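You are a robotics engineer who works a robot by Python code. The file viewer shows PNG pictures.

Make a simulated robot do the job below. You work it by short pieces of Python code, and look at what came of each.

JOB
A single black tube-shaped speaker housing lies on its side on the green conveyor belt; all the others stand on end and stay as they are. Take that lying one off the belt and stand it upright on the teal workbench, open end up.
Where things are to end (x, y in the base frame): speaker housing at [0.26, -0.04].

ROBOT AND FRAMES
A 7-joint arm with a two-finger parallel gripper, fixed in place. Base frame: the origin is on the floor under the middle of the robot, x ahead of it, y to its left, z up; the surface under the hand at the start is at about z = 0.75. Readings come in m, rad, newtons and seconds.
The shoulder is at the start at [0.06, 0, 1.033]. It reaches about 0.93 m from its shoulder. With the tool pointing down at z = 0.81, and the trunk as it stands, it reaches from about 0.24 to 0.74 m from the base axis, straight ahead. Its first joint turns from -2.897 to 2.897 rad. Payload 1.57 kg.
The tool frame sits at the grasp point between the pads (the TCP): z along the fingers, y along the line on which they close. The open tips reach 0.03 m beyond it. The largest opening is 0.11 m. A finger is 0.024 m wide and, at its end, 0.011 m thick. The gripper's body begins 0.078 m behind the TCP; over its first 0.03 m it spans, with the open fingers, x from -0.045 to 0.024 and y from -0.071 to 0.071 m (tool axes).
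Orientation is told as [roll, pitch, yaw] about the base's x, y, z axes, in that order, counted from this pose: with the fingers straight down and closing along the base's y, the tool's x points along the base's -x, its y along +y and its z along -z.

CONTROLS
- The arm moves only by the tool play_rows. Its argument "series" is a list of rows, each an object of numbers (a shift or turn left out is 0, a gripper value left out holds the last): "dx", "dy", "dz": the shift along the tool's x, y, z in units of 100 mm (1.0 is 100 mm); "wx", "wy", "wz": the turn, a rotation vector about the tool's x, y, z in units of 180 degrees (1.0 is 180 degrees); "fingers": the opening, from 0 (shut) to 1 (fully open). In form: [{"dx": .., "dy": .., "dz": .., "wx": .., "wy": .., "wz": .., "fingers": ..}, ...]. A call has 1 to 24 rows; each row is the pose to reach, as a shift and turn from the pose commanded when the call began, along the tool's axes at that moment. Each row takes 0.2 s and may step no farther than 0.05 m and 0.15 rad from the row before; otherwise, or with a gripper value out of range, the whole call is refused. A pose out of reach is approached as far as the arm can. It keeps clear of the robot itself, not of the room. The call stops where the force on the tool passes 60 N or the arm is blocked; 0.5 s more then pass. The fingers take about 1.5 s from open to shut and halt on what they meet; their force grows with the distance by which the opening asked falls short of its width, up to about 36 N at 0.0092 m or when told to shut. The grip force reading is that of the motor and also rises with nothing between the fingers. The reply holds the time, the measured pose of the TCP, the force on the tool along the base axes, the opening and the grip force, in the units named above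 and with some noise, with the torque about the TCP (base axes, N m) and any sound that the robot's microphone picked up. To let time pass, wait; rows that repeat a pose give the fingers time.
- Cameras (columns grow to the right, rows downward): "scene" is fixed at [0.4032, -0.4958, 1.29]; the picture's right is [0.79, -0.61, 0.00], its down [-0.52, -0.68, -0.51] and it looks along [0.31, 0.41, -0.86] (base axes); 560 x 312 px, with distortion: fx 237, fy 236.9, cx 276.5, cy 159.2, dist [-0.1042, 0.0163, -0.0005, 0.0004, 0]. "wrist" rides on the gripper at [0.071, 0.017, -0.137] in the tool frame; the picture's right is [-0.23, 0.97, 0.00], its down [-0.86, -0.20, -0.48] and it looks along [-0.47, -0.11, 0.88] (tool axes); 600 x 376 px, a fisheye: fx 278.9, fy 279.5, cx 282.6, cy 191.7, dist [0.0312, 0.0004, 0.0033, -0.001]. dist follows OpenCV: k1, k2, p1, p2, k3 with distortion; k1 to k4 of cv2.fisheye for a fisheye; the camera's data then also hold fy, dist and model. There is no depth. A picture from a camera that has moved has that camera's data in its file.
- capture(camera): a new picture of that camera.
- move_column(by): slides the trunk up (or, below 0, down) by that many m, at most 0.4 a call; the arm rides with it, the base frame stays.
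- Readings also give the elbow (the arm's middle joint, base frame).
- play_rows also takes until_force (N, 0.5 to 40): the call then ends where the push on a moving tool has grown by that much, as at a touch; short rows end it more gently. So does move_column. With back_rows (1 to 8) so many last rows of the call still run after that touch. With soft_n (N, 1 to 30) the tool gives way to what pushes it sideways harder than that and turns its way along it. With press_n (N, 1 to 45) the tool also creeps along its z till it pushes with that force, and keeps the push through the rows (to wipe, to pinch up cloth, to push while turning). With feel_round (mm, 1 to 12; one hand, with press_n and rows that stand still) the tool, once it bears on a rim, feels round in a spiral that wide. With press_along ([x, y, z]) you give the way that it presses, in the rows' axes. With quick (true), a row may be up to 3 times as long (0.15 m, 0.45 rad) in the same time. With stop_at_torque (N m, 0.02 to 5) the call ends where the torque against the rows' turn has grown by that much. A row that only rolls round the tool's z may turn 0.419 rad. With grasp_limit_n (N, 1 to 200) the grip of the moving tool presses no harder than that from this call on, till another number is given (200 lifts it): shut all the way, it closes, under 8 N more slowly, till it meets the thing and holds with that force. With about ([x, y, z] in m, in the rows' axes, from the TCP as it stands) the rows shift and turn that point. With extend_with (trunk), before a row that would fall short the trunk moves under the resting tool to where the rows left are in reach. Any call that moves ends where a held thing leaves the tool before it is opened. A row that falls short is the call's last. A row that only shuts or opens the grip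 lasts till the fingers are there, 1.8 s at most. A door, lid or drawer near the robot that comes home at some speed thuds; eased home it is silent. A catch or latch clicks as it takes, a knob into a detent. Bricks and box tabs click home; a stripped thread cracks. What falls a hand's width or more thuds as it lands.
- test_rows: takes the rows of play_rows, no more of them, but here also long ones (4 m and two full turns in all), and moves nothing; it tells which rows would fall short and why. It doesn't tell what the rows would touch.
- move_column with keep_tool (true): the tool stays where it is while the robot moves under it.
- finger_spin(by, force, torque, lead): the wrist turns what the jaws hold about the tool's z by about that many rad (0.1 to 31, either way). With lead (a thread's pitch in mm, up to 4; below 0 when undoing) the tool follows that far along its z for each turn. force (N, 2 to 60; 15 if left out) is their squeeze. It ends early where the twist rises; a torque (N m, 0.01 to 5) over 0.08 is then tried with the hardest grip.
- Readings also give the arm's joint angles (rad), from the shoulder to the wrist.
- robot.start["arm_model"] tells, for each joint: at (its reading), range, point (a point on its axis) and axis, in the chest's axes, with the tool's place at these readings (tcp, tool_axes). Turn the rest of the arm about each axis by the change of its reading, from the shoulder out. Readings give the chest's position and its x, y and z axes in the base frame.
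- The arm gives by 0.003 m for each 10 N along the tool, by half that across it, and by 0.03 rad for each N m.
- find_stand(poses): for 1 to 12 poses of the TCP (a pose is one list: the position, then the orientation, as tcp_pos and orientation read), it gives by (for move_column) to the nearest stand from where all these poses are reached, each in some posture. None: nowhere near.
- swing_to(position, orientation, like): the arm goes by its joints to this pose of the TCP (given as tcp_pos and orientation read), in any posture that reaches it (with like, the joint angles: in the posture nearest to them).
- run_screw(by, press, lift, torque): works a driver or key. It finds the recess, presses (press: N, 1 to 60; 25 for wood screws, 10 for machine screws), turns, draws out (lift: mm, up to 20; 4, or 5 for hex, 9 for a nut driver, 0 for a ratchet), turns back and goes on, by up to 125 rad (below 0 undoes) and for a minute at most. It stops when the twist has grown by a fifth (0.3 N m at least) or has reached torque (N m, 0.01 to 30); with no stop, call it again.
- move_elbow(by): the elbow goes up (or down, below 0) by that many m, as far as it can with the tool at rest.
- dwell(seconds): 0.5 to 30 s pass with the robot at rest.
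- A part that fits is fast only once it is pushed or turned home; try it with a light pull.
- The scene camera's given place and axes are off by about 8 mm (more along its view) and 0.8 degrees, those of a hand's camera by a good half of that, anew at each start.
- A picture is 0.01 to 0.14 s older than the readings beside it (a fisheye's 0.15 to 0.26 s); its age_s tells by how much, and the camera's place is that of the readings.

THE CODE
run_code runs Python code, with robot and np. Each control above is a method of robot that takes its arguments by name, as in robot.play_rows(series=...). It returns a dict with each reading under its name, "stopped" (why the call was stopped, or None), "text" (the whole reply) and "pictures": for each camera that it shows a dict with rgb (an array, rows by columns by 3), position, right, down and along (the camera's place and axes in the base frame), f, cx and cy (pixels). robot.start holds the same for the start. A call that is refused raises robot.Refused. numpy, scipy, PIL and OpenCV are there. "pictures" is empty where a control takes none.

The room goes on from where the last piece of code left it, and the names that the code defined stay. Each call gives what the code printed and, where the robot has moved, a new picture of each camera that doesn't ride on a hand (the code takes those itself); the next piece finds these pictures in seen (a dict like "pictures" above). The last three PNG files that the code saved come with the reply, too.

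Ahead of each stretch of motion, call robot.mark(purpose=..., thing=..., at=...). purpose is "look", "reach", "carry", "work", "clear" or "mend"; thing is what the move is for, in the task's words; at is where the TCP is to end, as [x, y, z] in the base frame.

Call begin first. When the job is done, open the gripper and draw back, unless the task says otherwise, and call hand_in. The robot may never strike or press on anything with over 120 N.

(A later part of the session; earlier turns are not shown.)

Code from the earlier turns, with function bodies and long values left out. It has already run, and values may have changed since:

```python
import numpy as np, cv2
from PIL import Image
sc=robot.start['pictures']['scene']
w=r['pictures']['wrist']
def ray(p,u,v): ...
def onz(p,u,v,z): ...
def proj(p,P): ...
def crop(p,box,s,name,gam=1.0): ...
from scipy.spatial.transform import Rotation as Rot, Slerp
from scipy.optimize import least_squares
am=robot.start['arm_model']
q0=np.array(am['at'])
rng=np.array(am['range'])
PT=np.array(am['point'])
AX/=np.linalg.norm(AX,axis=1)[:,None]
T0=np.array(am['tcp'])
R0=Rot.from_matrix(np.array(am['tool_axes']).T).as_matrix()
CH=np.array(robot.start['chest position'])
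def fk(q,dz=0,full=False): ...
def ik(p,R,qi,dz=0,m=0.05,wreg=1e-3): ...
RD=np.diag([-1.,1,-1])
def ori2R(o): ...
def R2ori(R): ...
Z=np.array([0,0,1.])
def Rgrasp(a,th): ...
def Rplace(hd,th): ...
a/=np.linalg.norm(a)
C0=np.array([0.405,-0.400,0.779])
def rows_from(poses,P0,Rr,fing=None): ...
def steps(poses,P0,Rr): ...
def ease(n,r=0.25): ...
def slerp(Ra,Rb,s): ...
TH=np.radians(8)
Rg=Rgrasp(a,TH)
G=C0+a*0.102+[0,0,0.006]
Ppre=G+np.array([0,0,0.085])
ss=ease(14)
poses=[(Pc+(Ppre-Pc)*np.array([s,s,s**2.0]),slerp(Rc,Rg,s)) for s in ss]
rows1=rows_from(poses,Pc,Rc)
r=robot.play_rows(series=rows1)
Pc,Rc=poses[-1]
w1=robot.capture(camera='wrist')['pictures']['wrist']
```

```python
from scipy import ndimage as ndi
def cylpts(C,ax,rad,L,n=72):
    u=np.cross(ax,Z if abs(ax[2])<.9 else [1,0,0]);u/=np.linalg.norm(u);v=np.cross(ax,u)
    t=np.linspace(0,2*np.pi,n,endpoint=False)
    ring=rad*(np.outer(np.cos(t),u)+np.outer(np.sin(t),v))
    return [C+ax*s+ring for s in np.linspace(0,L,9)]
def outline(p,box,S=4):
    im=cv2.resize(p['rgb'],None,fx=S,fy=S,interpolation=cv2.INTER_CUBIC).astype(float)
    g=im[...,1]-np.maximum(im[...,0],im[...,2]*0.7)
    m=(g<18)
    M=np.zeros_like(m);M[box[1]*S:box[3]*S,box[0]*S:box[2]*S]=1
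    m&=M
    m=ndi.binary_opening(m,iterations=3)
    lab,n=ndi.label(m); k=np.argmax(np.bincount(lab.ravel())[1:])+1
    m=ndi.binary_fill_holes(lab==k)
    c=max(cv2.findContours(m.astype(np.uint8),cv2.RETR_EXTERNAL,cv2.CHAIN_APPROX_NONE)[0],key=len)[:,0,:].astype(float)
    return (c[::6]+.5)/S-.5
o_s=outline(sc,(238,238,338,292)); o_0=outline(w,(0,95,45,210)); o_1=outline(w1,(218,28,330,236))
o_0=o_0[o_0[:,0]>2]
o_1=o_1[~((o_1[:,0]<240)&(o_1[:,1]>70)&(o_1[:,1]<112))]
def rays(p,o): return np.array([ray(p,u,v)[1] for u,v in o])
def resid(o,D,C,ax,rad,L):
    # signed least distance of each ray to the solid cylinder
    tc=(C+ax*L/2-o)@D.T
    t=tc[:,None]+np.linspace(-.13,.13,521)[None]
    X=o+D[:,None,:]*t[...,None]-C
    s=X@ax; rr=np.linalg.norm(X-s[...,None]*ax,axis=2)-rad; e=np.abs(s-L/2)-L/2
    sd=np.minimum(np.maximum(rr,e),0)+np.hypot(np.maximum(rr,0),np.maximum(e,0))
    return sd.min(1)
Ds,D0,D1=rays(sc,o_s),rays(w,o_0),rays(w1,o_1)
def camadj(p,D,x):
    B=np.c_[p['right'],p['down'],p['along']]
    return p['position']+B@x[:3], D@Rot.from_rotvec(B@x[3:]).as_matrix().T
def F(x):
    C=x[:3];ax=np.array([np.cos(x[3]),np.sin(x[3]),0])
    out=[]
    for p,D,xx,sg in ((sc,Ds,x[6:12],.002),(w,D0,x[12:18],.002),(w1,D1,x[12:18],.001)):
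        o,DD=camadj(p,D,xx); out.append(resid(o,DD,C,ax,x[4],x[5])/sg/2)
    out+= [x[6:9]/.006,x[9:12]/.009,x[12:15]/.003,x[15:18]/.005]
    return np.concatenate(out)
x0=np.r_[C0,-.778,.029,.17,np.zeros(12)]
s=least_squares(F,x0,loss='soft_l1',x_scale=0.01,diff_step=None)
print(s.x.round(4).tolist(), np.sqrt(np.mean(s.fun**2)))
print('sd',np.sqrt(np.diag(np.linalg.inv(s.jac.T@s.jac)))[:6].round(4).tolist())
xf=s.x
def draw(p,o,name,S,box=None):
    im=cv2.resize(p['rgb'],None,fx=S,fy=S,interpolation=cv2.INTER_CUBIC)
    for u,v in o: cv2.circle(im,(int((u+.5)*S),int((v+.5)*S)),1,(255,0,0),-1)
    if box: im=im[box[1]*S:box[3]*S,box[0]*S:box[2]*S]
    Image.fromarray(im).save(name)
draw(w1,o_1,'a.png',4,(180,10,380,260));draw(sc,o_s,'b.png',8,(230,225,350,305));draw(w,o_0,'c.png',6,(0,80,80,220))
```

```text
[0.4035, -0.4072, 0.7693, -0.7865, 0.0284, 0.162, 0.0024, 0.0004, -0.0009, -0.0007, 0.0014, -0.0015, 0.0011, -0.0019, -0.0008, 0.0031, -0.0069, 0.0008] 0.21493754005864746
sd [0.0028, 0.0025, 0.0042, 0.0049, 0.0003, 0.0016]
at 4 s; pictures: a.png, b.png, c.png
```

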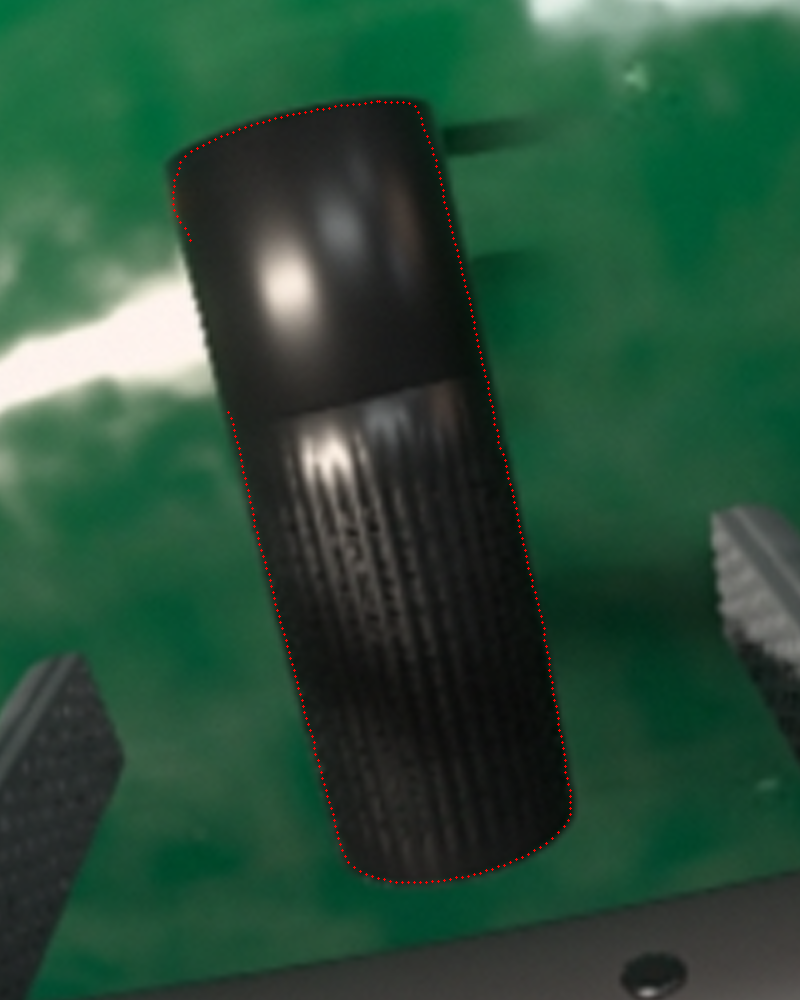

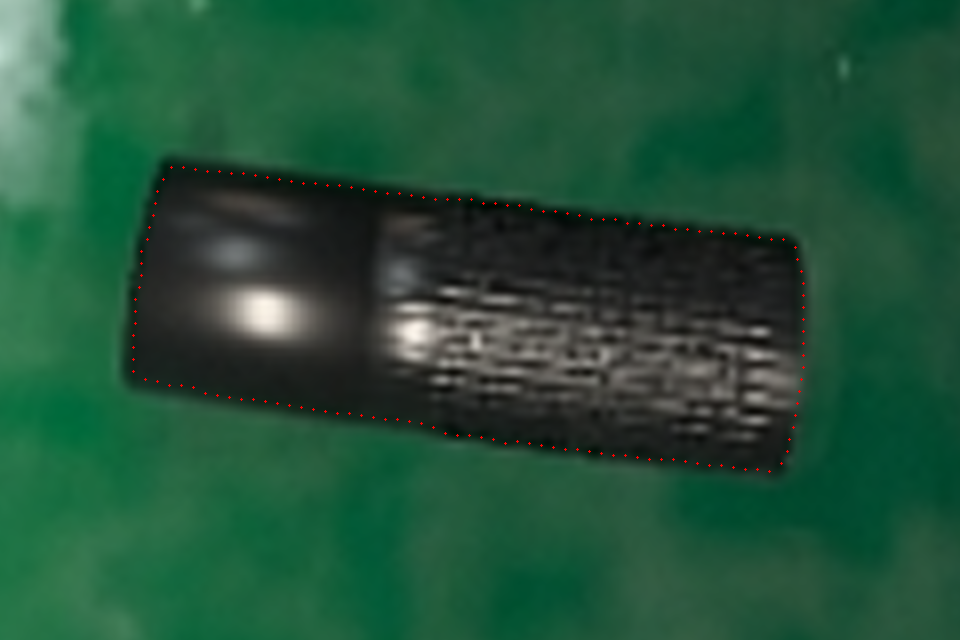

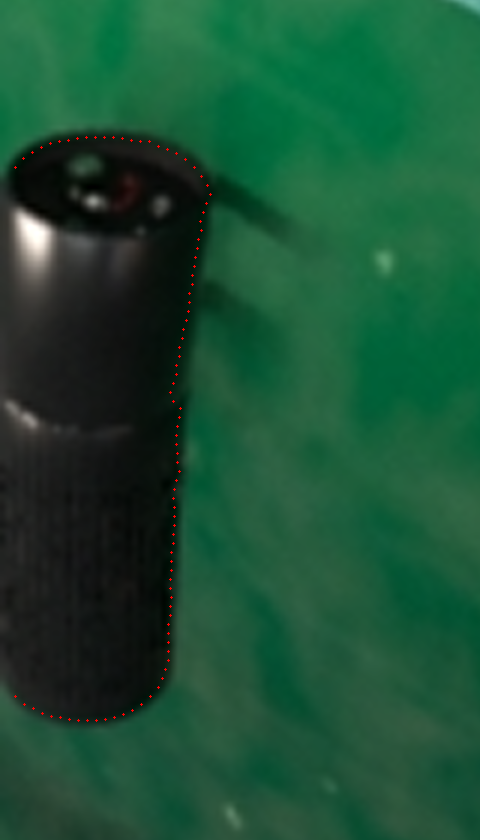

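```python
def refine(p,o,closed=True):
    im=p['rgb'].astype(float); lum=im@[.3,.59,.11]
    cen=o.mean(0); out=[]
    n=len(o)
    for i in range(2,n-2):
        t=o[i+2]-o[i-2]
        if np.linalg.norm(t)>9: continue
        nr=np.array([t[1],-t[0]]);nr/=np.linalg.norm(nr)
        if nr@(o[i]-cen)<0:nr=-nr
        d=np.linspace(-1.5,3.5,51); P=o[i]+d[:,None]*nr
        v=ndi.map_coordinates(lum,[P[:,1],P[:,0]],order=3,mode='nearest')
        lo,hi=v[:18].min(),v[-12:].mean()
        if hi-lo<18: continue
        k=np.where(v<(lo+hi)/2)[0]
        if len(k): out.append(P[k[k<42].max()] if (k<42).any() else o[i])
    return np.array(out)
p_s,p_0,p_1=refine(sc,o_s),refine(w,o_0),refine(w1,o_1)
print(len(p_s),len(p_0),len(p_1))
Ds,D0,D1=rays(sc,p_s),rays(w,p_0),rays(w1,p_1)
s=least_squares(F,xf,loss='soft_l1',x_scale=0.01); xf=s.x
print(s.x.round(4).tolist(), np.sqrt(np.mean(s.fun**2)))
def tri(obs):
    A=np.zeros((3,3));b=np.zeros(3);L=[]
    for p,u,v in obs:
        o,d=ray(p,u,v);M=np.eye(3)-np.outer(d,d);A+=M;b+=M@o;L.append((o,M))
    X=np.linalg.solve(A,b);return X,[round(float(np.linalg.norm(M@(X-o))),4) for o,M in L]
print(tri([(w,161/2.5-.3,309/2.5-.3),(w1,847/2.5-.3,73/2.5-.3)]))
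print(tri([(w,213/2.5-.3,453/2.5-.3),(w1,1031/2.5-.3,247/2.5-.3),(sc,875/3-.33,612/3-.33)]))
print(tri([(w,97/2.5-.3,540/2.5-.3),(w1,930/2.5-.3,516/2.5-.3),(sc,1062/3-.33,764/3-.33)]))
print(tri([(w,643/2.5-.3,295/2.5-.3),(sc,660/3-.33,383/3-.33)]))
print(tri([(w,265/2.5-.3,207/2.5-.3),(sc,662/3-.33,591/3-.33)]))
draw(w1,p_1,'a.png',4,(180,10,380,260))
```

```text
131 86 250
[0.404, -0.4058, 0.766, -0.7897, 0.0295, 0.1651, 0.0035, 0.0005, 0.0004, -0.0003, 0.0036, 0.0001, 0.0015, -0.0017, -0.0012, 0.0014, -0.0024, 0.0016] 0.13995965223543536
(array([ 0.461, -0.349,  0.735]), [0.0016, 0.0016])
(array([ 0.56 , -0.359,  0.737]), [0.0025, 0.003, 0.0041])
(array([ 0.59 , -0.508,  0.749]), [0.0052, 0.0294, 0.0269])
(array([ 0.539, -0.051,  0.749]), [0.003, 0.003])
(array([ 0.431, -0.238,  0.744]), [0.0046, 0.0046])
at 4 s; pictures: a.png
```

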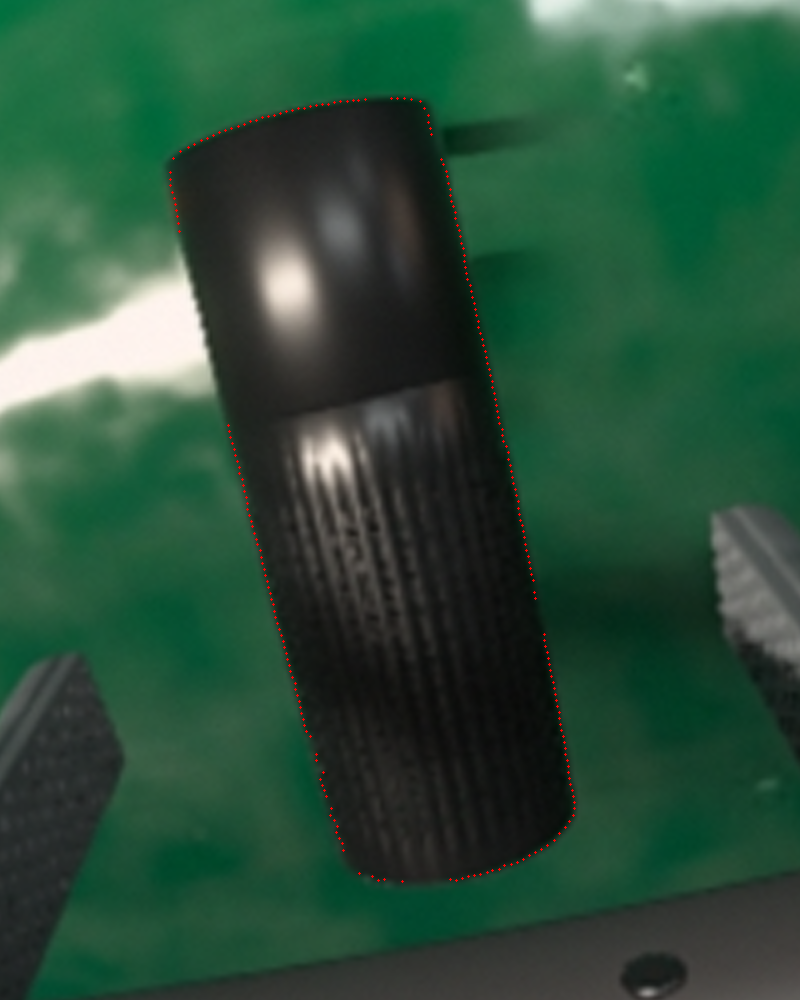

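```python
a=np.array([np.cos(xf[3]),np.sin(xf[3]),0]); C0=xf[:3].copy()
Rg=Rgrasp(a,TH); G=C0+a*0.100+[0,0,0.009]
print(G)
ss=ease(6,.35)
poses=[(Pc+(G-Pc)*np.array([min(1,s*1.6),min(1,s*1.6),s]),slerp(Rc,Rg,min(1,1.6*s))) for s in ss]
fing=[.96,.92,.88,.85,.82,.8]
poses+=[(G,Rg),(G,Rg)]; fing+=[.8,0]
rows=rows_from(poses,Pc,Rc,fing)
t=robot.test_rows(series=rows)['text'];print(t)
if 'every row' in t:
    robot.mark(purpose='reach',thing='lying speaker housing',at=[float(x) for x in G])
    r=robot.play_rows(series=rows)
    print(r['text']); Pc,Rc=poses[-1]; rG=r
    w2=robot.capture(camera='wrist')['pictures']['wrist']
    Image.fromarray(w2['rgb']).resize((1500,940),Image.LANCZOS).save('wrist2.png')
```

```text
[ 0.474 -0.477  0.775]
every row is in reach
time: 6.7
tcp_pos: [0.476, -0.4779, 0.779]
orientation: [-0.001, 0.133, -0.792]
contact_force: [-4.1, -2.3, 8.4]
mean force: [-1.84, -0.21, 7.77]
moment: [-0.11, -0.25, -0.04]
grip_width: 0.0592
gripper_force: 35.9
joint angles: [0.846, 1.143, 0.187, 0.555, 0.045, 1.391, -0.096]
elbow: [0.2598, -0.2261, 1.099]
joints allow a turn about the tool's z of: [3.84, -2.793]
trunk travel left (down, up): [-0.44, 0.15]
chest position: [-0.0004, 0.0012, 1.0331]
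chest axes: [[1.0, 0.0, 0.0006], [0.0, 1.0, -0.0002], [-0.0006, 0.0002, 1.0]]
at 7 s; pictures: scene, wrist2.png
```

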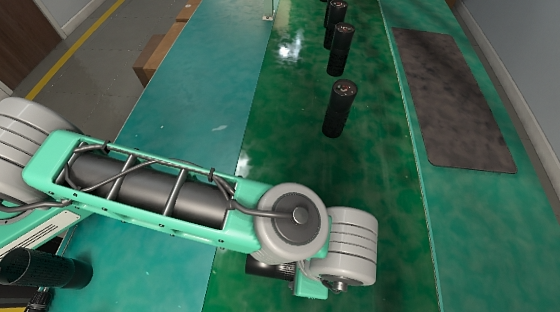

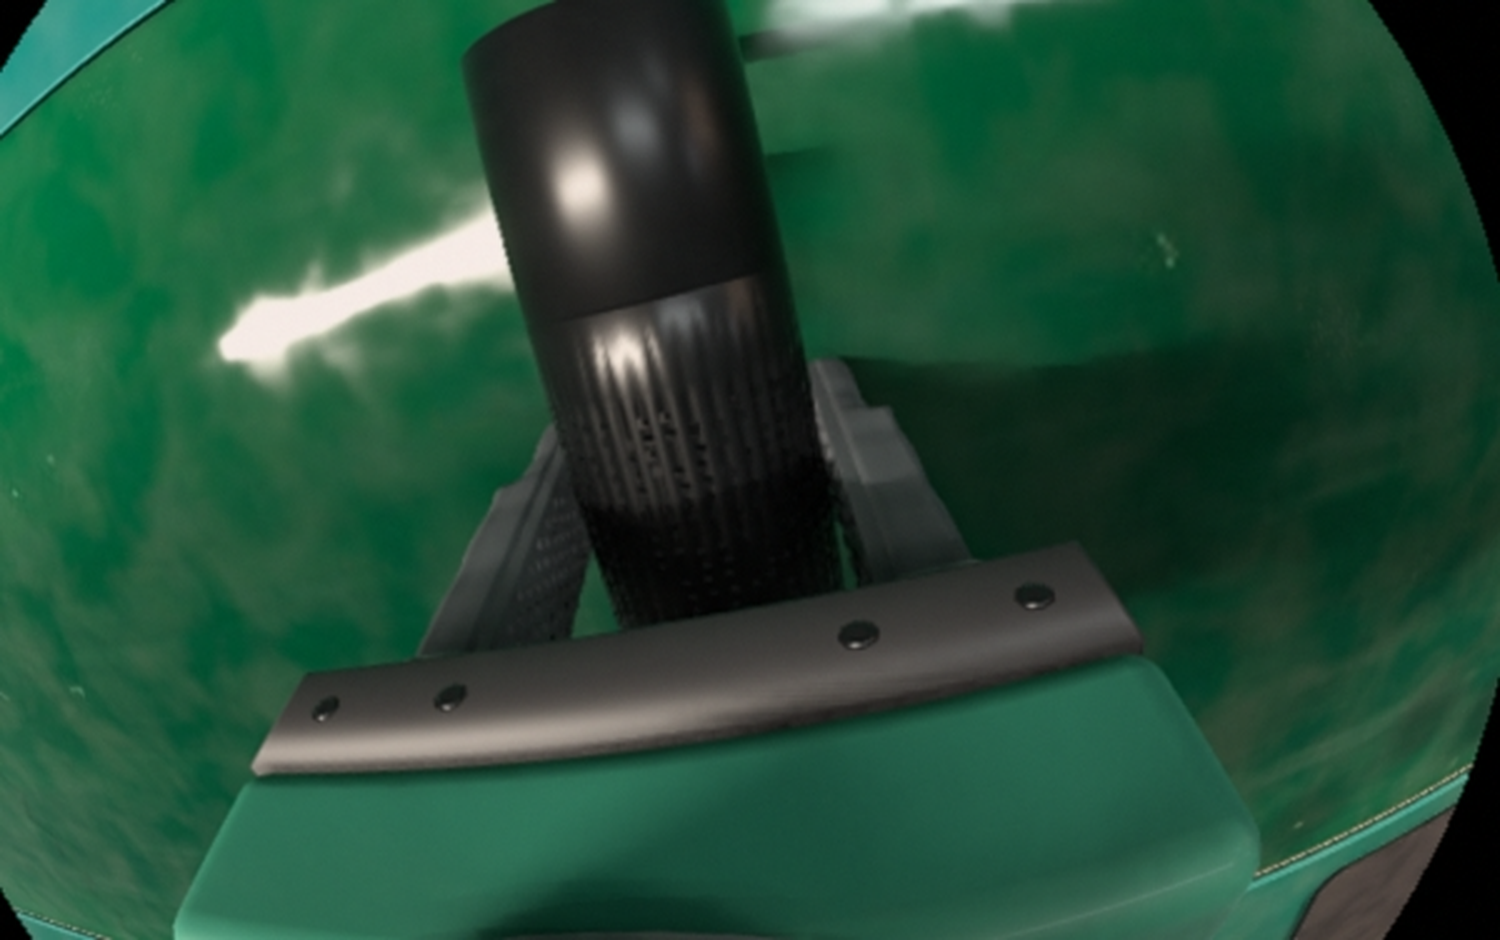

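```python
robot.mark(purpose='carry',thing='speaker housing',at=[0.26,-0.04,0.85])
r=robot.move_column(by=0.11)
print(r['text']); rL=r
w3=robot.capture(camera='wrist')['pictures']['wrist']
Image.fromarray(w3['rgb']).resize((1500,940),Image.LANCZOS).save('wrist3.png')
```

```text
time: 9.3
tcp_pos: [0.4767, -0.4751, 0.8848]
orientation: [-0.001, 0.139, -0.787]
contact_force: [-0.1, 0.6, -0.9]
moment: [0.03, -0.05, 0.04]
grip_width: 0.0592
gripper_force: 35.4
joint angles: [0.845, 1.138, 0.183, 0.569, 0.04, 1.389, -0.096]
elbow: [0.2587, -0.2273, 1.2095]
trunk travel left (down, up): [-0.55, 0.04]
chest position: [0.0005, 0.0006, 1.1396]
chest axes: [[1.0, 0.0, -0.0001], [0.0, 1.0, 0.0002], [0.0001, -0.0002, 1.0]]
at 9 s; pictures: scene, wrist3.png
```

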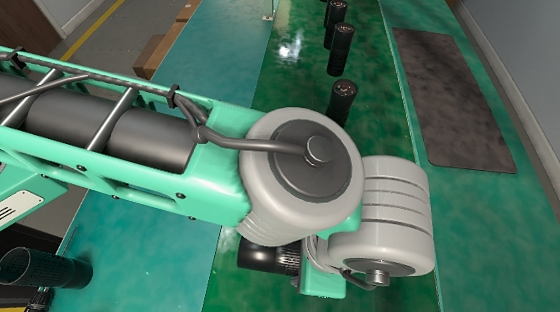

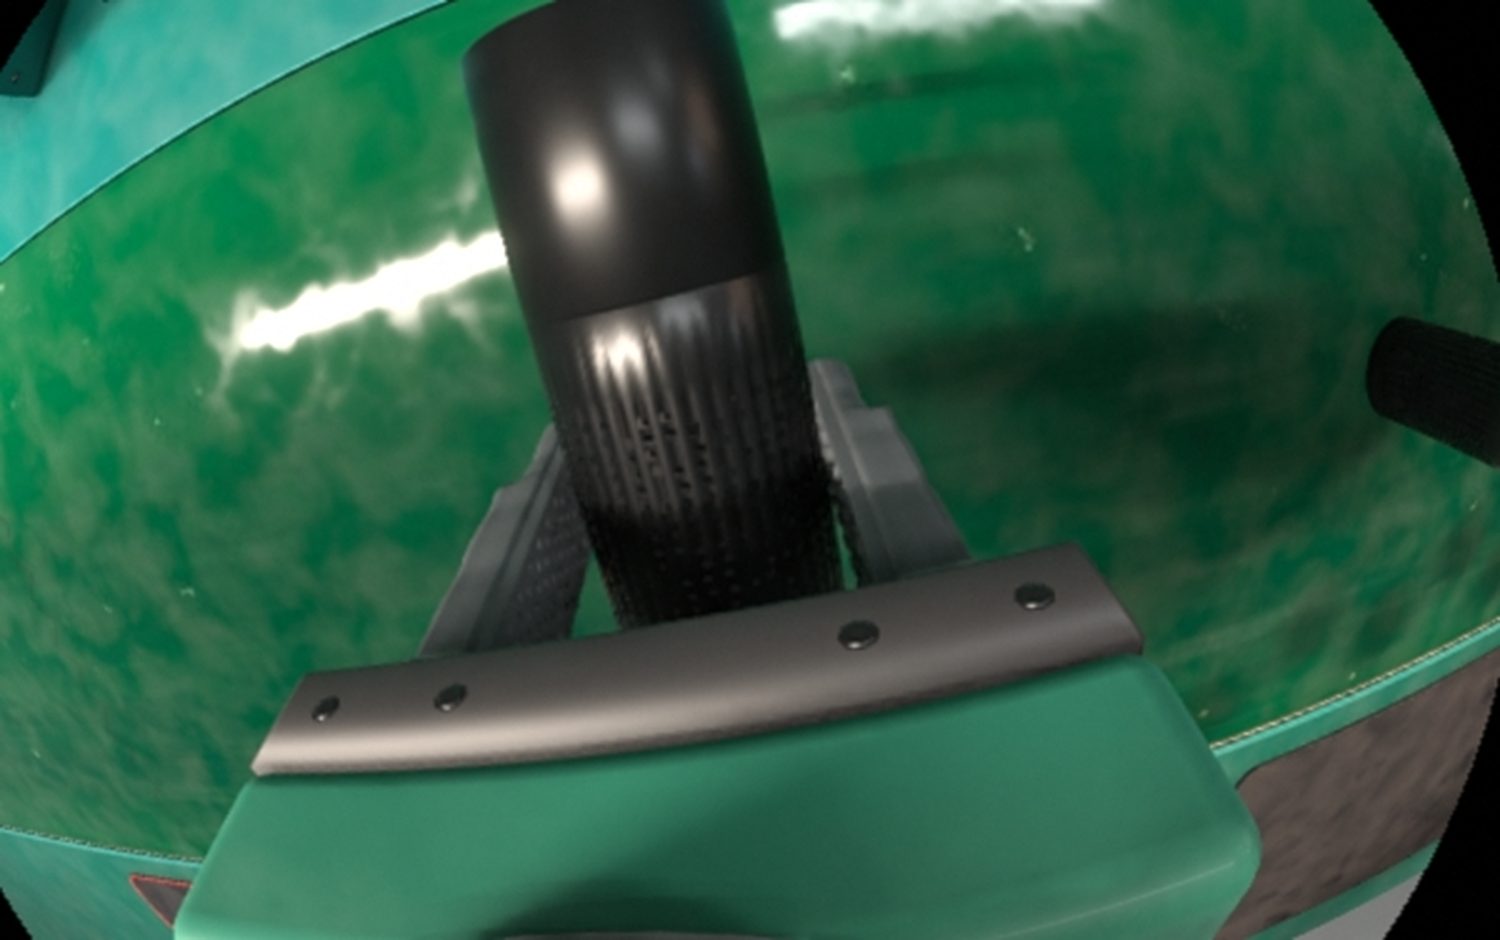

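```python
# edge points of the held housing (close view), by gradient along normals of a coarse outline
def edgepts(p,poly,step=3):
    im=p['rgb'].astype(float); gch=im[...,1]; out=[]
    for (A,B) in poly:
        A=np.array(A)/2.5-.3;B=np.array(B)/2.5-.3; t=B-A; n=int(np.linalg.norm(t)/step); nr=np.array([t[1],-t[0]])/np.linalg.norm(t)
        for s_ in np.linspace(0,1,n):
            d=np.linspace(-4,4,81);P=A+t*s_+d[:,None]*nr
            v=ndi.map_coordinates(gch,[P[:,1],P[:,0]],order=3,mode='nearest'); g=np.abs(np.gradient(ndi.gaussian_filter1d(v,4)))
            k=g.argmax()
            if 5<k<75: out.append(P[k])
    return np.array(out)
p_2=edgepts(w2,[((464,75),(486,175)),((522,300),(552,405)),((740,70),(762,150)),((768,190),(803,340)),((475,42),(540,6))])
D2=rays(w2,p_2)
def F2(x):
    C=x[:3];ax=np.array([np.cos(x[3]),np.sin(x[3]),0])
    out=[]
    for p,D,xx,sg in ((sc,Ds,x[6:12],.004),(w,D0,x[12:18],.004),(w1,D1,x[12:18],.001)):
        o,DD=camadj(p,D,xx); out.append(resid(o,DD,C,ax,x[4],x[5])/sg/2)
    o,DD=camadj(w2,D2,x[12:18]); lat=np.cross(Z,ax)
    out.append(resid(o,DD,C+lat*x[18],ax*np.cos(x[19])+lat*np.sin(x[19]),x[4],x[5])/.001)
    out+= [x[6:9]/.006,x[9:12]/.009,x[12:15]/.003,x[15:18]/.005,[x[18]/.003,x[19]/.01,(x[4]-.030)/.0005]]
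    return np.concatenate(out)
s=least_squares(F2,np.r_[xf,0,0],loss='soft_l1',x_scale=0.01); x2=s.x
print(x2.round(4).tolist(), np.sqrt(np.mean(s.fun**2)))
print(tri([(w1,1031/2.5-.3,247/2.5-.3),(w2,1166/2.5-.3,250/2.5-.3),(w3,1024/2.5-.3,238/2.5-.3)]))
PG=np.array(rG['tcp_pos']);RG=ori2R(rG['orientation'])
ax=np.array([np.cos(x2[3]+x2[19]),np.sin(x2[3]+x2[19]),0])
print('in hand',RG.T@(x2[:3]+np.cross(Z,ax)*x2[18]-PG),RG.T@ax)
draw(w2,p_2,'a.png',4,(160,0,380,260))
```

```text
[0.4027, -0.4059, 0.7692, -0.7906, 0.0294, 0.1629, 0.0021, 0.0009, 0.0006, -0.0006, 0.0023, -0.0003, 0.0006, -0.0035, -0.0018, -0.001, -0.0054, 0.0009, -0.0001, -0.008] 0.17377248807833298
(array([ 0.559, -0.362,  0.74 ]), [0.0003, 0.0003, 0.0004])
in hand [ 0.101 -0.002  0.023] [-0.991 -0.007 -0.133]
at 9 s; pictures: a.png
```

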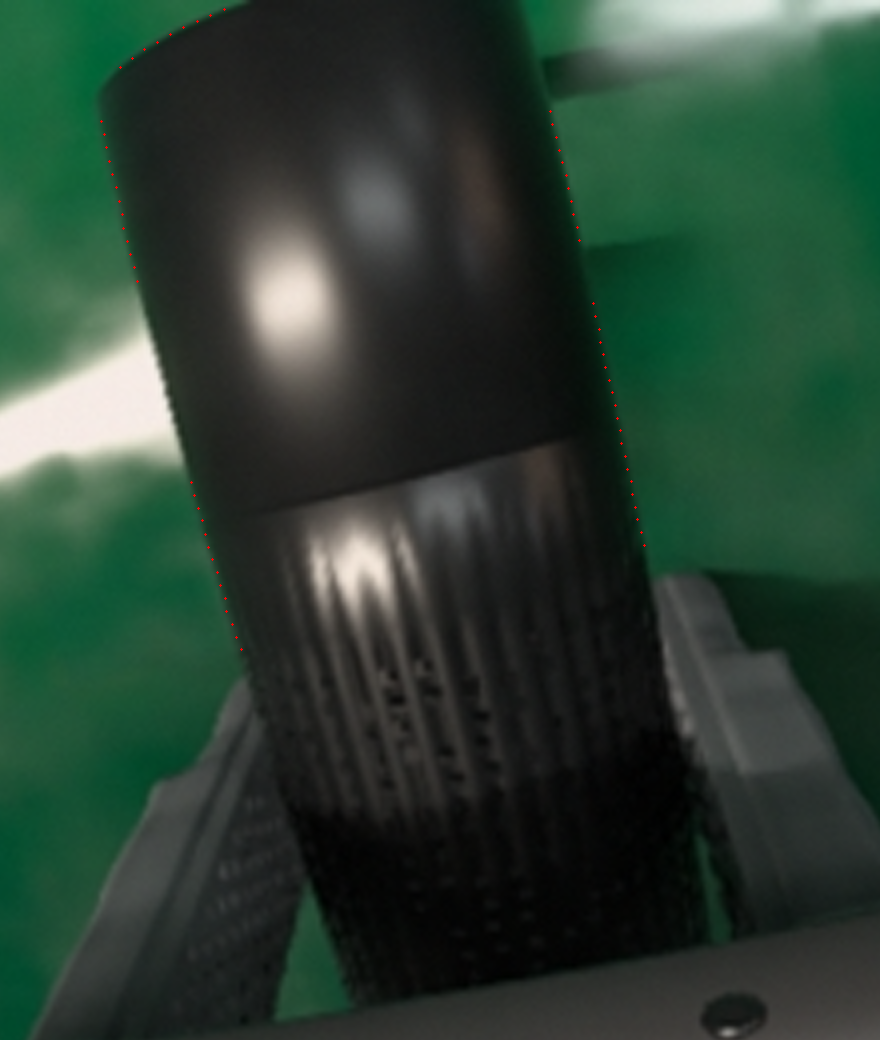

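```python
DZ=rL['chest position'][2]-CH[2]
THh=np.arcsin(0.133); Eh=np.array([0.101,0,0.020]); Ah=np.array([-np.cos(THh),0,-np.sin(THh)])
HD=np.radians(160); Rp=Rplace(HD,THh); hvec=np.array([np.cos(HD),np.sin(HD),0])
goal=np.array([.26,-.04,.748]); Pp=goal-Rp@Eh; Pab=Pp+[0,0,.018]
print('axis',Rp@Ah,'Pp',Pp)
qg=np.array(rL['joint angles'])
qp,e=ik(Pab,Rp,np.array([0.19,0.72,0.75,1.25,0.55,1.85,2.65]),DZ); print(qp,e)
Pc=G+[0,0,0.11]; Rc=Rg
print('fk check',fk(qg,DZ)[0],Pc)
N=24; ss=ease(N,.12)
def mk(N,ss):
    P_,R_=fk(qg,DZ); poses=[];qs=[]
    for s_ in ss:
        q=qg+(qp-qg)*s_
        P,R=fk(q,DZ); P=P+(Pc-P_)*(1-s_)
        poses.append((P,R));qs.append(q)
    return poses,qs
poses,qs=mk(N,ss)
print(steps(poses,Pc,Rc))
for (P,R),q in zip(poses,qs):
    pts=np.vstack(cylpts(P+R@Eh,R@Ah,.03,.165)); cam=P+R@np.array([.085,.017,-.145])
    print(P,'axis',R@Ah,'low %.3f minx %.3f'%(pts[:,2].min(),pts[:,0].min()),'cam',cam,'j6',fk(q,DZ,True)[2][5])
```

```text
axis [ 0. -0.  1.] Pp [ 0.266 -0.042  0.851]
[0.194 0.806 0.729 1.198 0.52  1.884 2.664] 1.032027195416178e-06
fk check [ 0.476 -0.477  0.886] [ 0.474 -0.477  0.885]
[[0.007 0.02  0.026 0.026 0.026 0.026 0.025 0.025 0.025 0.024 0.024 0.024 0.023 0.023 0.022 0.022 0.022 0.021 0.021 0.021 0.02  0.019 0.014 0.005]
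 [0.033 0.097 0.13  0.133 0.134 0.135 0.136 0.136 0.137 0.139 0.14  0.141 0.142 0.144 0.145 0.147 0.148 0.15  0.151 0.153 0.155 0.153 0.115 0.043]]
[ 0.474 -0.47   0.882] axis [ 0.683 -0.73  -0.021] low 0.844 minx 0.382 cam [ 0.445 -0.413  1.038] j6 [ 0.503 -0.497  1.124]
[ 0.474 -0.452  0.874] axis [ 0.617 -0.784 -0.063] low 0.834 minx 0.386 cam [ 0.456 -0.396  1.033] j6 [ 0.51  -0.485  1.114]
[ 0.472 -0.428  0.865] axis [ 0.52  -0.846 -0.115] low 0.822 minx 0.392 cam [ 0.471 -0.373  1.025] j6 [ 0.519 -0.47   1.101]
[ 0.469 -0.403  0.856] axis [ 0.413 -0.897 -0.158] low 0.810 minx 0.398 cam [ 0.485 -0.351  1.016] j6 [ 0.528 -0.453  1.088]
[ 0.464 -0.378  0.849] axis [ 0.299 -0.935 -0.189] low 0.801 minx 0.403 cam [ 0.499 -0.33   1.007] j6 [ 0.535 -0.436  1.075]
[ 0.459 -0.354  0.842] axis [ 0.182 -0.962 -0.204] low 0.794 minx 0.409 cam [ 0.512 -0.309  0.996] j6 [ 0.542 -0.419  1.063]
[ 0.453 -0.33   0.836] axis [ 0.064 -0.977 -0.202] low 0.789 minx 0.414 cam [ 0.523 -0.29   0.985] j6 [ 0.547 -0.401  1.05 ]
[ 0.445 -0.307  0.832] axis [-0.051 -0.982 -0.182] low 0.786 minx 0.409 cam [ 0.532 -0.271  0.972] j6 [ 0.551 -0.383  1.038]
[ 0.437 -0.284  0.828] axis [-0.159 -0.977 -0.143] low 0.784 minx 0.394 cam [ 0.54  -0.253  0.959] j6 [ 0.555 -0.365  1.027]
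[ 0.428 -0.262  0.826] axis [-0.259 -0.962 -0.087] low 0.786 minx 0.379 cam [ 0.546 -0.236  0.944] j6 [ 0.557 -0.347  1.015]
[ 0.418 -0.24   0.824] axis [-0.345 -0.938 -0.014] low 0.789 minx 0.364 cam [ 0.549 -0.22   0.929] j6 [ 0.558 -0.328  1.004]
[ 0.407 -0.219  0.824] axis [-0.417 -0.906  0.074] low 0.782 minx 0.350 cam [ 0.55  -0.205  0.914] j6 [ 0.558 -0.31   0.993]
[ 0.396 -0.199  0.824] axis [-0.47  -0.865  0.174] low 0.773 minx 0.336 cam [ 0.548 -0.191  0.898] j6 [ 0.557 -0.291  0.983]
[ 0.384 -0.179  0.825] axis [-0.505 -0.816  0.283] low 0.764 minx 0.322 cam [ 0.543 -0.178  0.882] j6 [ 0.555 -0.273  0.973]
[ 0.372 -0.161  0.827] axis [-0.518 -0.758  0.397] low 0.756 minx 0.309 cam [ 0.536 -0.166  0.867] j6 [ 0.551 -0.255  0.963]
[ 0.359 -0.143  0.83 ] axis [-0.51  -0.691  0.512] low 0.749 minx 0.296 cam [ 0.526 -0.155  0.853] j6 [ 0.547 -0.237  0.954]
[ 0.346 -0.126  0.834] axis [-0.482 -0.616  0.623] low 0.744 minx 0.284 cam [ 0.514 -0.146  0.84 ] j6 [ 0.542 -0.22   0.945]
[ 0.333 -0.11   0.838] axis [-0.435 -0.532  0.727] low 0.741 minx 0.273 cam [ 0.5   -0.137  0.828] j6 [ 0.536 -0.202  0.936]
[ 0.32  -0.095  0.843] axis [-0.37  -0.44   0.819] low 0.740 minx 0.263 cam [ 0.483 -0.13   0.819] j6 [ 0.529 -0.186  0.928]
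[ 0.306 -0.08   0.849] axis [-0.29  -0.339  0.895] low 0.742 minx 0.254 cam [ 0.465 -0.124  0.811] j6 [ 0.521 -0.169  0.921]
[ 0.293 -0.067  0.855] axis [-0.199 -0.231  0.952] low 0.747 minx 0.245 cam [ 0.446 -0.118  0.806] j6 [ 0.512 -0.154  0.914]
[ 0.279 -0.054  0.862] axis [-0.102 -0.119  0.988] low 0.755 minx 0.237 cam [ 0.426 -0.114  0.804] j6 [ 0.503 -0.139  0.907]
[ 0.27  -0.045  0.867] axis [-0.028 -0.033  0.999] low 0.763 minx 0.232 cam [ 0.411 -0.112  0.804] j6 [ 0.495 -0.128  0.903]
[ 0.266 -0.042  0.869] axis [-0.  0.  1.] low 0.766 minx 0.230 cam [ 0.406 -0.111  0.804] j6 [ 0.492 -0.125  0.901]
at 9 s; pictures: none, as the robot has not moved
```

```python
fine=np.linspace(0,1,201); fp,fq=mk(201,fine)
ang=np.r_[0,np.cumsum([Rot.from_matrix(fp[i][1].T@fp[i+1][1]).magnitude() for i in range(200)])]
sv=np.interp(ease(24,.12)*ang[-1],ang,fine)
poses,qs=mk(24,sv)
from scipy.interpolate import PchipInterpolator
zf=PchipInterpolator([0,.35,.7,.9,1],[Pc[2],0.905,0.91,0.892,Pab[2]])
poses=[(np.array([P[0],P[1],float(zf(s_))]),R) for (P,R),s_ in zip(poses,sv)]
print(steps(poses,Pc,Rc))
q=qg
for (P,R) in poses:
    q,e=ik(P,R,q,DZ,m=.03)
    pts=np.vstack(cylpts(P+R@Eh,R@Ah,.03,.165))
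    print(P,'low %.3f'%pts[:,2].min(),q,round(e,4))
rows2=rows_from(poses,Pc,Rc)
print(robot.test_rows(series=rows2)['text'])
```

```text
[[0.007 0.02  0.026 0.027 0.027 0.026 0.026 0.026 0.025 0.025 0.024 0.024 0.023 0.022 0.022 0.021 0.02  0.02  0.019 0.019 0.019 0.019 0.014 0.005]
 [0.036 0.104 0.14  0.143 0.143 0.143 0.143 0.143 0.143 0.143 0.143 0.143 0.143 0.143 0.143 0.143 0.143 0.143 0.143 0.143 0.143 0.14  0.104 0.039]]
[ 0.474 -0.47   0.886] low 0.848 [ 0.838  1.117  0.195  0.592  0.047  1.392 -0.062] 0.0
[ 0.474 -0.45   0.889] low 0.848 [0.814 1.089 0.21  0.621 0.07  1.425 0.031] 0.0
[ 0.471 -0.424  0.892] low 0.849 [0.781 1.05  0.233 0.658 0.109 1.467 0.15 ] 0.0
[ 0.468 -0.397  0.896] low 0.849 [0.745 1.013 0.257 0.696 0.166 1.507 0.255] 0.0
[ 0.463 -0.371  0.899] low 0.851 [0.706 0.987 0.266 0.741 0.254 1.545 0.331] 0.0
[ 0.457 -0.346  0.901] low 0.853 [0.664 0.99  0.209 0.832 0.365 1.573 0.385] 0.0
[ 0.45  -0.321  0.903] low 0.856 [0.625 1.035 0.066 0.978 0.454 1.591 0.458] 0.0
[ 0.442 -0.297  0.905] low 0.859 [ 0.595  1.14  -0.201  1.193  0.465  1.603  0.599] 0.0004
[ 0.433 -0.273  0.906] low 0.863 [ 0.572  1.128 -0.231  1.279  0.423  1.619  0.787] 0.0019
[ 0.423 -0.251  0.907] low 0.869 [ 0.552  1.106 -0.232  1.346  0.359  1.636  0.994] 0.003
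[ 0.412 -0.229  0.908] low 0.870 [ 0.538  1.086 -0.232  1.407  0.248  1.654  1.243] 0.0034
[ 0.401 -0.208  0.908] low 0.861 [ 0.573  0.896  0.151  1.236 -0.229  1.698  1.823] 0.0001
[ 0.39  -0.188  0.909] low 0.852 [ 0.525  0.881  0.151  1.294 -0.067  1.711  1.824] 0.0
[ 0.378 -0.169  0.91 ] low 0.843 [0.482 0.864 0.174 1.329 0.061 1.729 1.853] 0.0
[ 0.366 -0.152  0.91 ] low 0.833 [0.444 0.853 0.196 1.36  0.151 1.746 1.914] 0.0
[ 0.353 -0.135  0.91 ] low 0.825 [0.408 0.847 0.213 1.391 0.224 1.763 1.989] 0.0
[ 0.341 -0.119  0.909] low 0.815 [0.373 0.848 0.231 1.418 0.295 1.777 2.064] 0.0
[ 0.328 -0.104  0.905] low 0.806 [0.337 0.856 0.25  1.438 0.368 1.789 2.135] 0.0
[ 0.315 -0.09   0.901] low 0.796 [0.302 0.871 0.272 1.45  0.443 1.801 2.202] 0.0
[ 0.303 -0.077  0.895] low 0.788 [0.267 0.893 0.293 1.458 0.517 1.813 2.268] 0.0
[ 0.29  -0.064  0.889] low 0.781 [0.232 0.92  0.314 1.46  0.587 1.824 2.334] 0.0
[ 0.278 -0.053  0.88 ] low 0.774 [0.198 0.959 0.337 1.45  0.658 1.836 2.395] 0.0
[ 0.269 -0.045  0.872] low 0.768 [0.174 0.994 0.352 1.436 0.709 1.844 2.441] 0.0
[ 0.266 -0.042  0.869] low 0.766 [0.165 1.009 0.357 1.431 0.726 1.848 2.459] 0.0
would fall short: row 10, 11, 12, 13, 14, 15, 16, 17, 18, 19 (row 10: the arm can't take that pose from this posture; short by 0.023 m and 0.14 rad; another posture of the arm reaches the last pose; with extend_with the robot looks for a place from which the rows are in reach)
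at 9 s; pictures: scene
```

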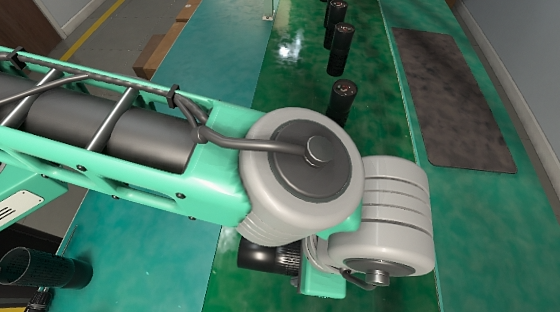

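```python
def mk2(sv,b2,b4,qp_,pw=1.4):
    P_,R_=fk(qg,DZ); poses=[];qs=[]
    for s_ in sv:
        bump=np.sin(np.pi*s_**pw)**0.8 if 0<s_<1 else 0
        bump=np.sin(np.pi*s_**pw)
        q=qg+(qp_-qg)*s_+bump*np.array([0,-b2,0,b4,0,0,0])
        P,R=fk(q,DZ); P=P+(Pc-P_)*(1-s_)
        poses.append((P,R));qs.append(q)
    return poses,qs
def build(b2,b4,qp_,pw=1.15):
    fp,_=mk2(fine,b2,b4,qp_,pw)
    ang=np.r_[0,np.cumsum([Rot.from_matrix(fp[i][1].T@fp[i+1][1]).magnitude() for i in range(200)])]
    return mk2(np.interp(ease(24,.12)*ang[-1],ang,fine),b2,b4,qp_,pw)
cands={}
for b2,b4 in ((.15,0),(.2,.1),(.25,.25),(.3,.35)):
    poses,qs=build(b2,b4,qp)
    low=[np.vstack(cylpts(P+R@Eh,R@Ah,.03,.165))[:,2].min() for P,R in poses]
    print(b2,b4,steps(poses,Pc,Rc).max(1),'\n z',np.array([P[2] for P,R in poses]),'\n low',np.array(low))
    rows=rows_from(poses,Pc,Rc); cands[(b2,b4)]=(poses,rows)
    print(robot.test_rows(series=rows)['text'])
```

```text
0.15 0 [0.024 0.142] 
 z [0.884 0.883 0.883 0.884 0.885 0.887 0.888 0.889 0.89  0.889 0.888 0.886 0.884 0.881 0.878 0.875 0.872 0.87  0.868 0.867 0.867 0.867 0.868 0.869] 
 low [0.846 0.843 0.84  0.84  0.841 0.842 0.845 0.848 0.851 0.853 0.844 0.834 0.823 0.811 0.799 0.788 0.778 0.769 0.763 0.76  0.759 0.761 0.764 0.766]
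every row is in reach
0.2 0.1 [0.026 0.142] 
 z [0.884 0.882 0.883 0.884 0.886 0.888 0.89  0.892 0.893 0.893 0.893 0.892 0.891 0.889 0.886 0.883 0.881 0.878 0.875 0.873 0.871 0.87  0.869 0.869] 
 low [0.846 0.842 0.84  0.839 0.84  0.842 0.845 0.849 0.853 0.858 0.851 0.842 0.831 0.82  0.808 0.797 0.786 0.777 0.77  0.765 0.763 0.763 0.765 0.766]
every row is in reach
0.25 0.25 [0.029 0.143] 
 z [0.883 0.881 0.879 0.879 0.88  0.882 0.884 0.886 0.888 0.89  0.892 0.893 0.893 0.893 0.892 0.891 0.889 0.886 0.883 0.879 0.876 0.872 0.87  0.869] 
 low [0.846 0.84  0.836 0.833 0.833 0.834 0.837 0.841 0.846 0.852 0.854 0.846 0.836 0.826 0.816 0.805 0.795 0.786 0.779 0.772 0.768 0.766 0.766 0.766]
every row is in reach
0.3 0.35 [0.031 0.144] 
 z [0.883 0.881 0.879 0.88  0.881 0.883 0.886 0.889 0.893 0.896 0.898 0.9   0.902 0.902 0.902 0.901 0.898 0.895 0.891 0.886 0.881 0.875 0.87  0.869] 
 low [0.846 0.84  0.835 0.833 0.833 0.834 0.838 0.843 0.849 0.856 0.863 0.855 0.846 0.837 0.826 0.816 0.806 0.796 0.787 0.779 0.773 0.768 0.766 0.766]
every row is in reach
at 9 s; pictures: scene
```

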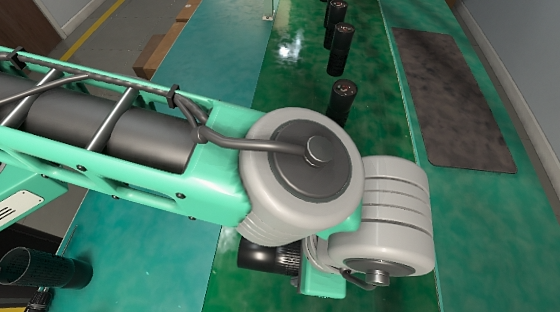

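```python
s3=seen['scene']
o1,d1=ray(sc,100,208);o2,d2=ray(s3,69,186.5);o2=o2-[0,0,DZ]
t=np.linalg.lstsq(np.c_[d1,-d2],o2-o1,rcond=None)[0];corner=o1+t[0]*d1;print('trunk corner',corner,o2+t[1]*d2)
poses,qs=build(.3,.3,qp)
low=[np.vstack(cylpts(P+R@Eh,R@Ah,.03,.165)).min(0) for P,R in poses];print(np.array(low).T)
rows=rows_from(poses,Pc,Rc); tt=robot.test_rows(series=rows)['text'];print(tt,steps(poses,Pc,Rc).max(1))
if 'every row' in tt and corner[0]<0.21:
    robot.mark(purpose='carry',thing='speaker housing',at=[float(x) for x in Pp])
    r=robot.play_rows(series=rows); print(r['text']); Pc,Rc=poses[-1]; rA=r
    w4=robot.capture(camera='wrist')['pictures']['wrist']
    Image.fromarray(w4['rgb']).resize((1500,940),Image.LANCZOS).save('wrist4.png')
    s4=robot.capture(camera='scene')['pictures']['scene']
    Image.fromarray(s4['rgb']).resize((1680,936),Image.LANCZOS).save('scene4.png')
```

```text
trunk corner [ 0.179 -0.111  0.787] [ 0.185 -0.108  0.787]
[[ 0.382  0.385  0.389  0.393  0.396  0.398  0.399  0.382  0.363  0.345  0.328  0.312  0.297  0.285  0.274  0.264  0.256  0.249  0.244  0.24   0.236  0.233
   0.231  0.23 ]
 [-0.535 -0.516 -0.489 -0.46  -0.431 -0.402 -0.374 -0.348 -0.323 -0.301 -0.279 -0.259 -0.239 -0.221 -0.203 -0.185 -0.169 -0.152 -0.136 -0.119 -0.103 -0.087
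  -0.074 -0.07 ]
 [ 0.846  0.842  0.839  0.838  0.839  0.842  0.846  0.851  0.858  0.864  0.867  0.859  0.849  0.839  0.827  0.816  0.805  0.795  0.786  0.778  0.772  0.768
   0.766  0.766]]
every row is in reach [0.03  0.143]
time: 14.6
tcp_pos: [0.2662, -0.0418, 0.8693]
orientation: [-0.002, -1.441, 2.798]
contact_force: [0.5, 0.0, -0.8]
moment: [-0.04, -0.03, 0.0]
grip_width: 0.0592
gripper_force: 35.0
joint angles: [0.152, 1.168, 0.058, 1.599, 0.808, 1.836, 2.377]
elbow: [0.3599, -0.0471, 1.2207]
joints allow a turn about the tool's z of: [0.698, -5.934]
trunk travel left (down, up): [-0.55, 0.04]
chest position: [0.0006, 0.0007, 1.1396]
chest axes: [[1.0, 0.0, -0.0001], [0.0, 1.0, 0.0001], [0.0001, -0.0001, 1.0]]
at 15 s; pictures: scene, wrist4.png, scene4.png
```

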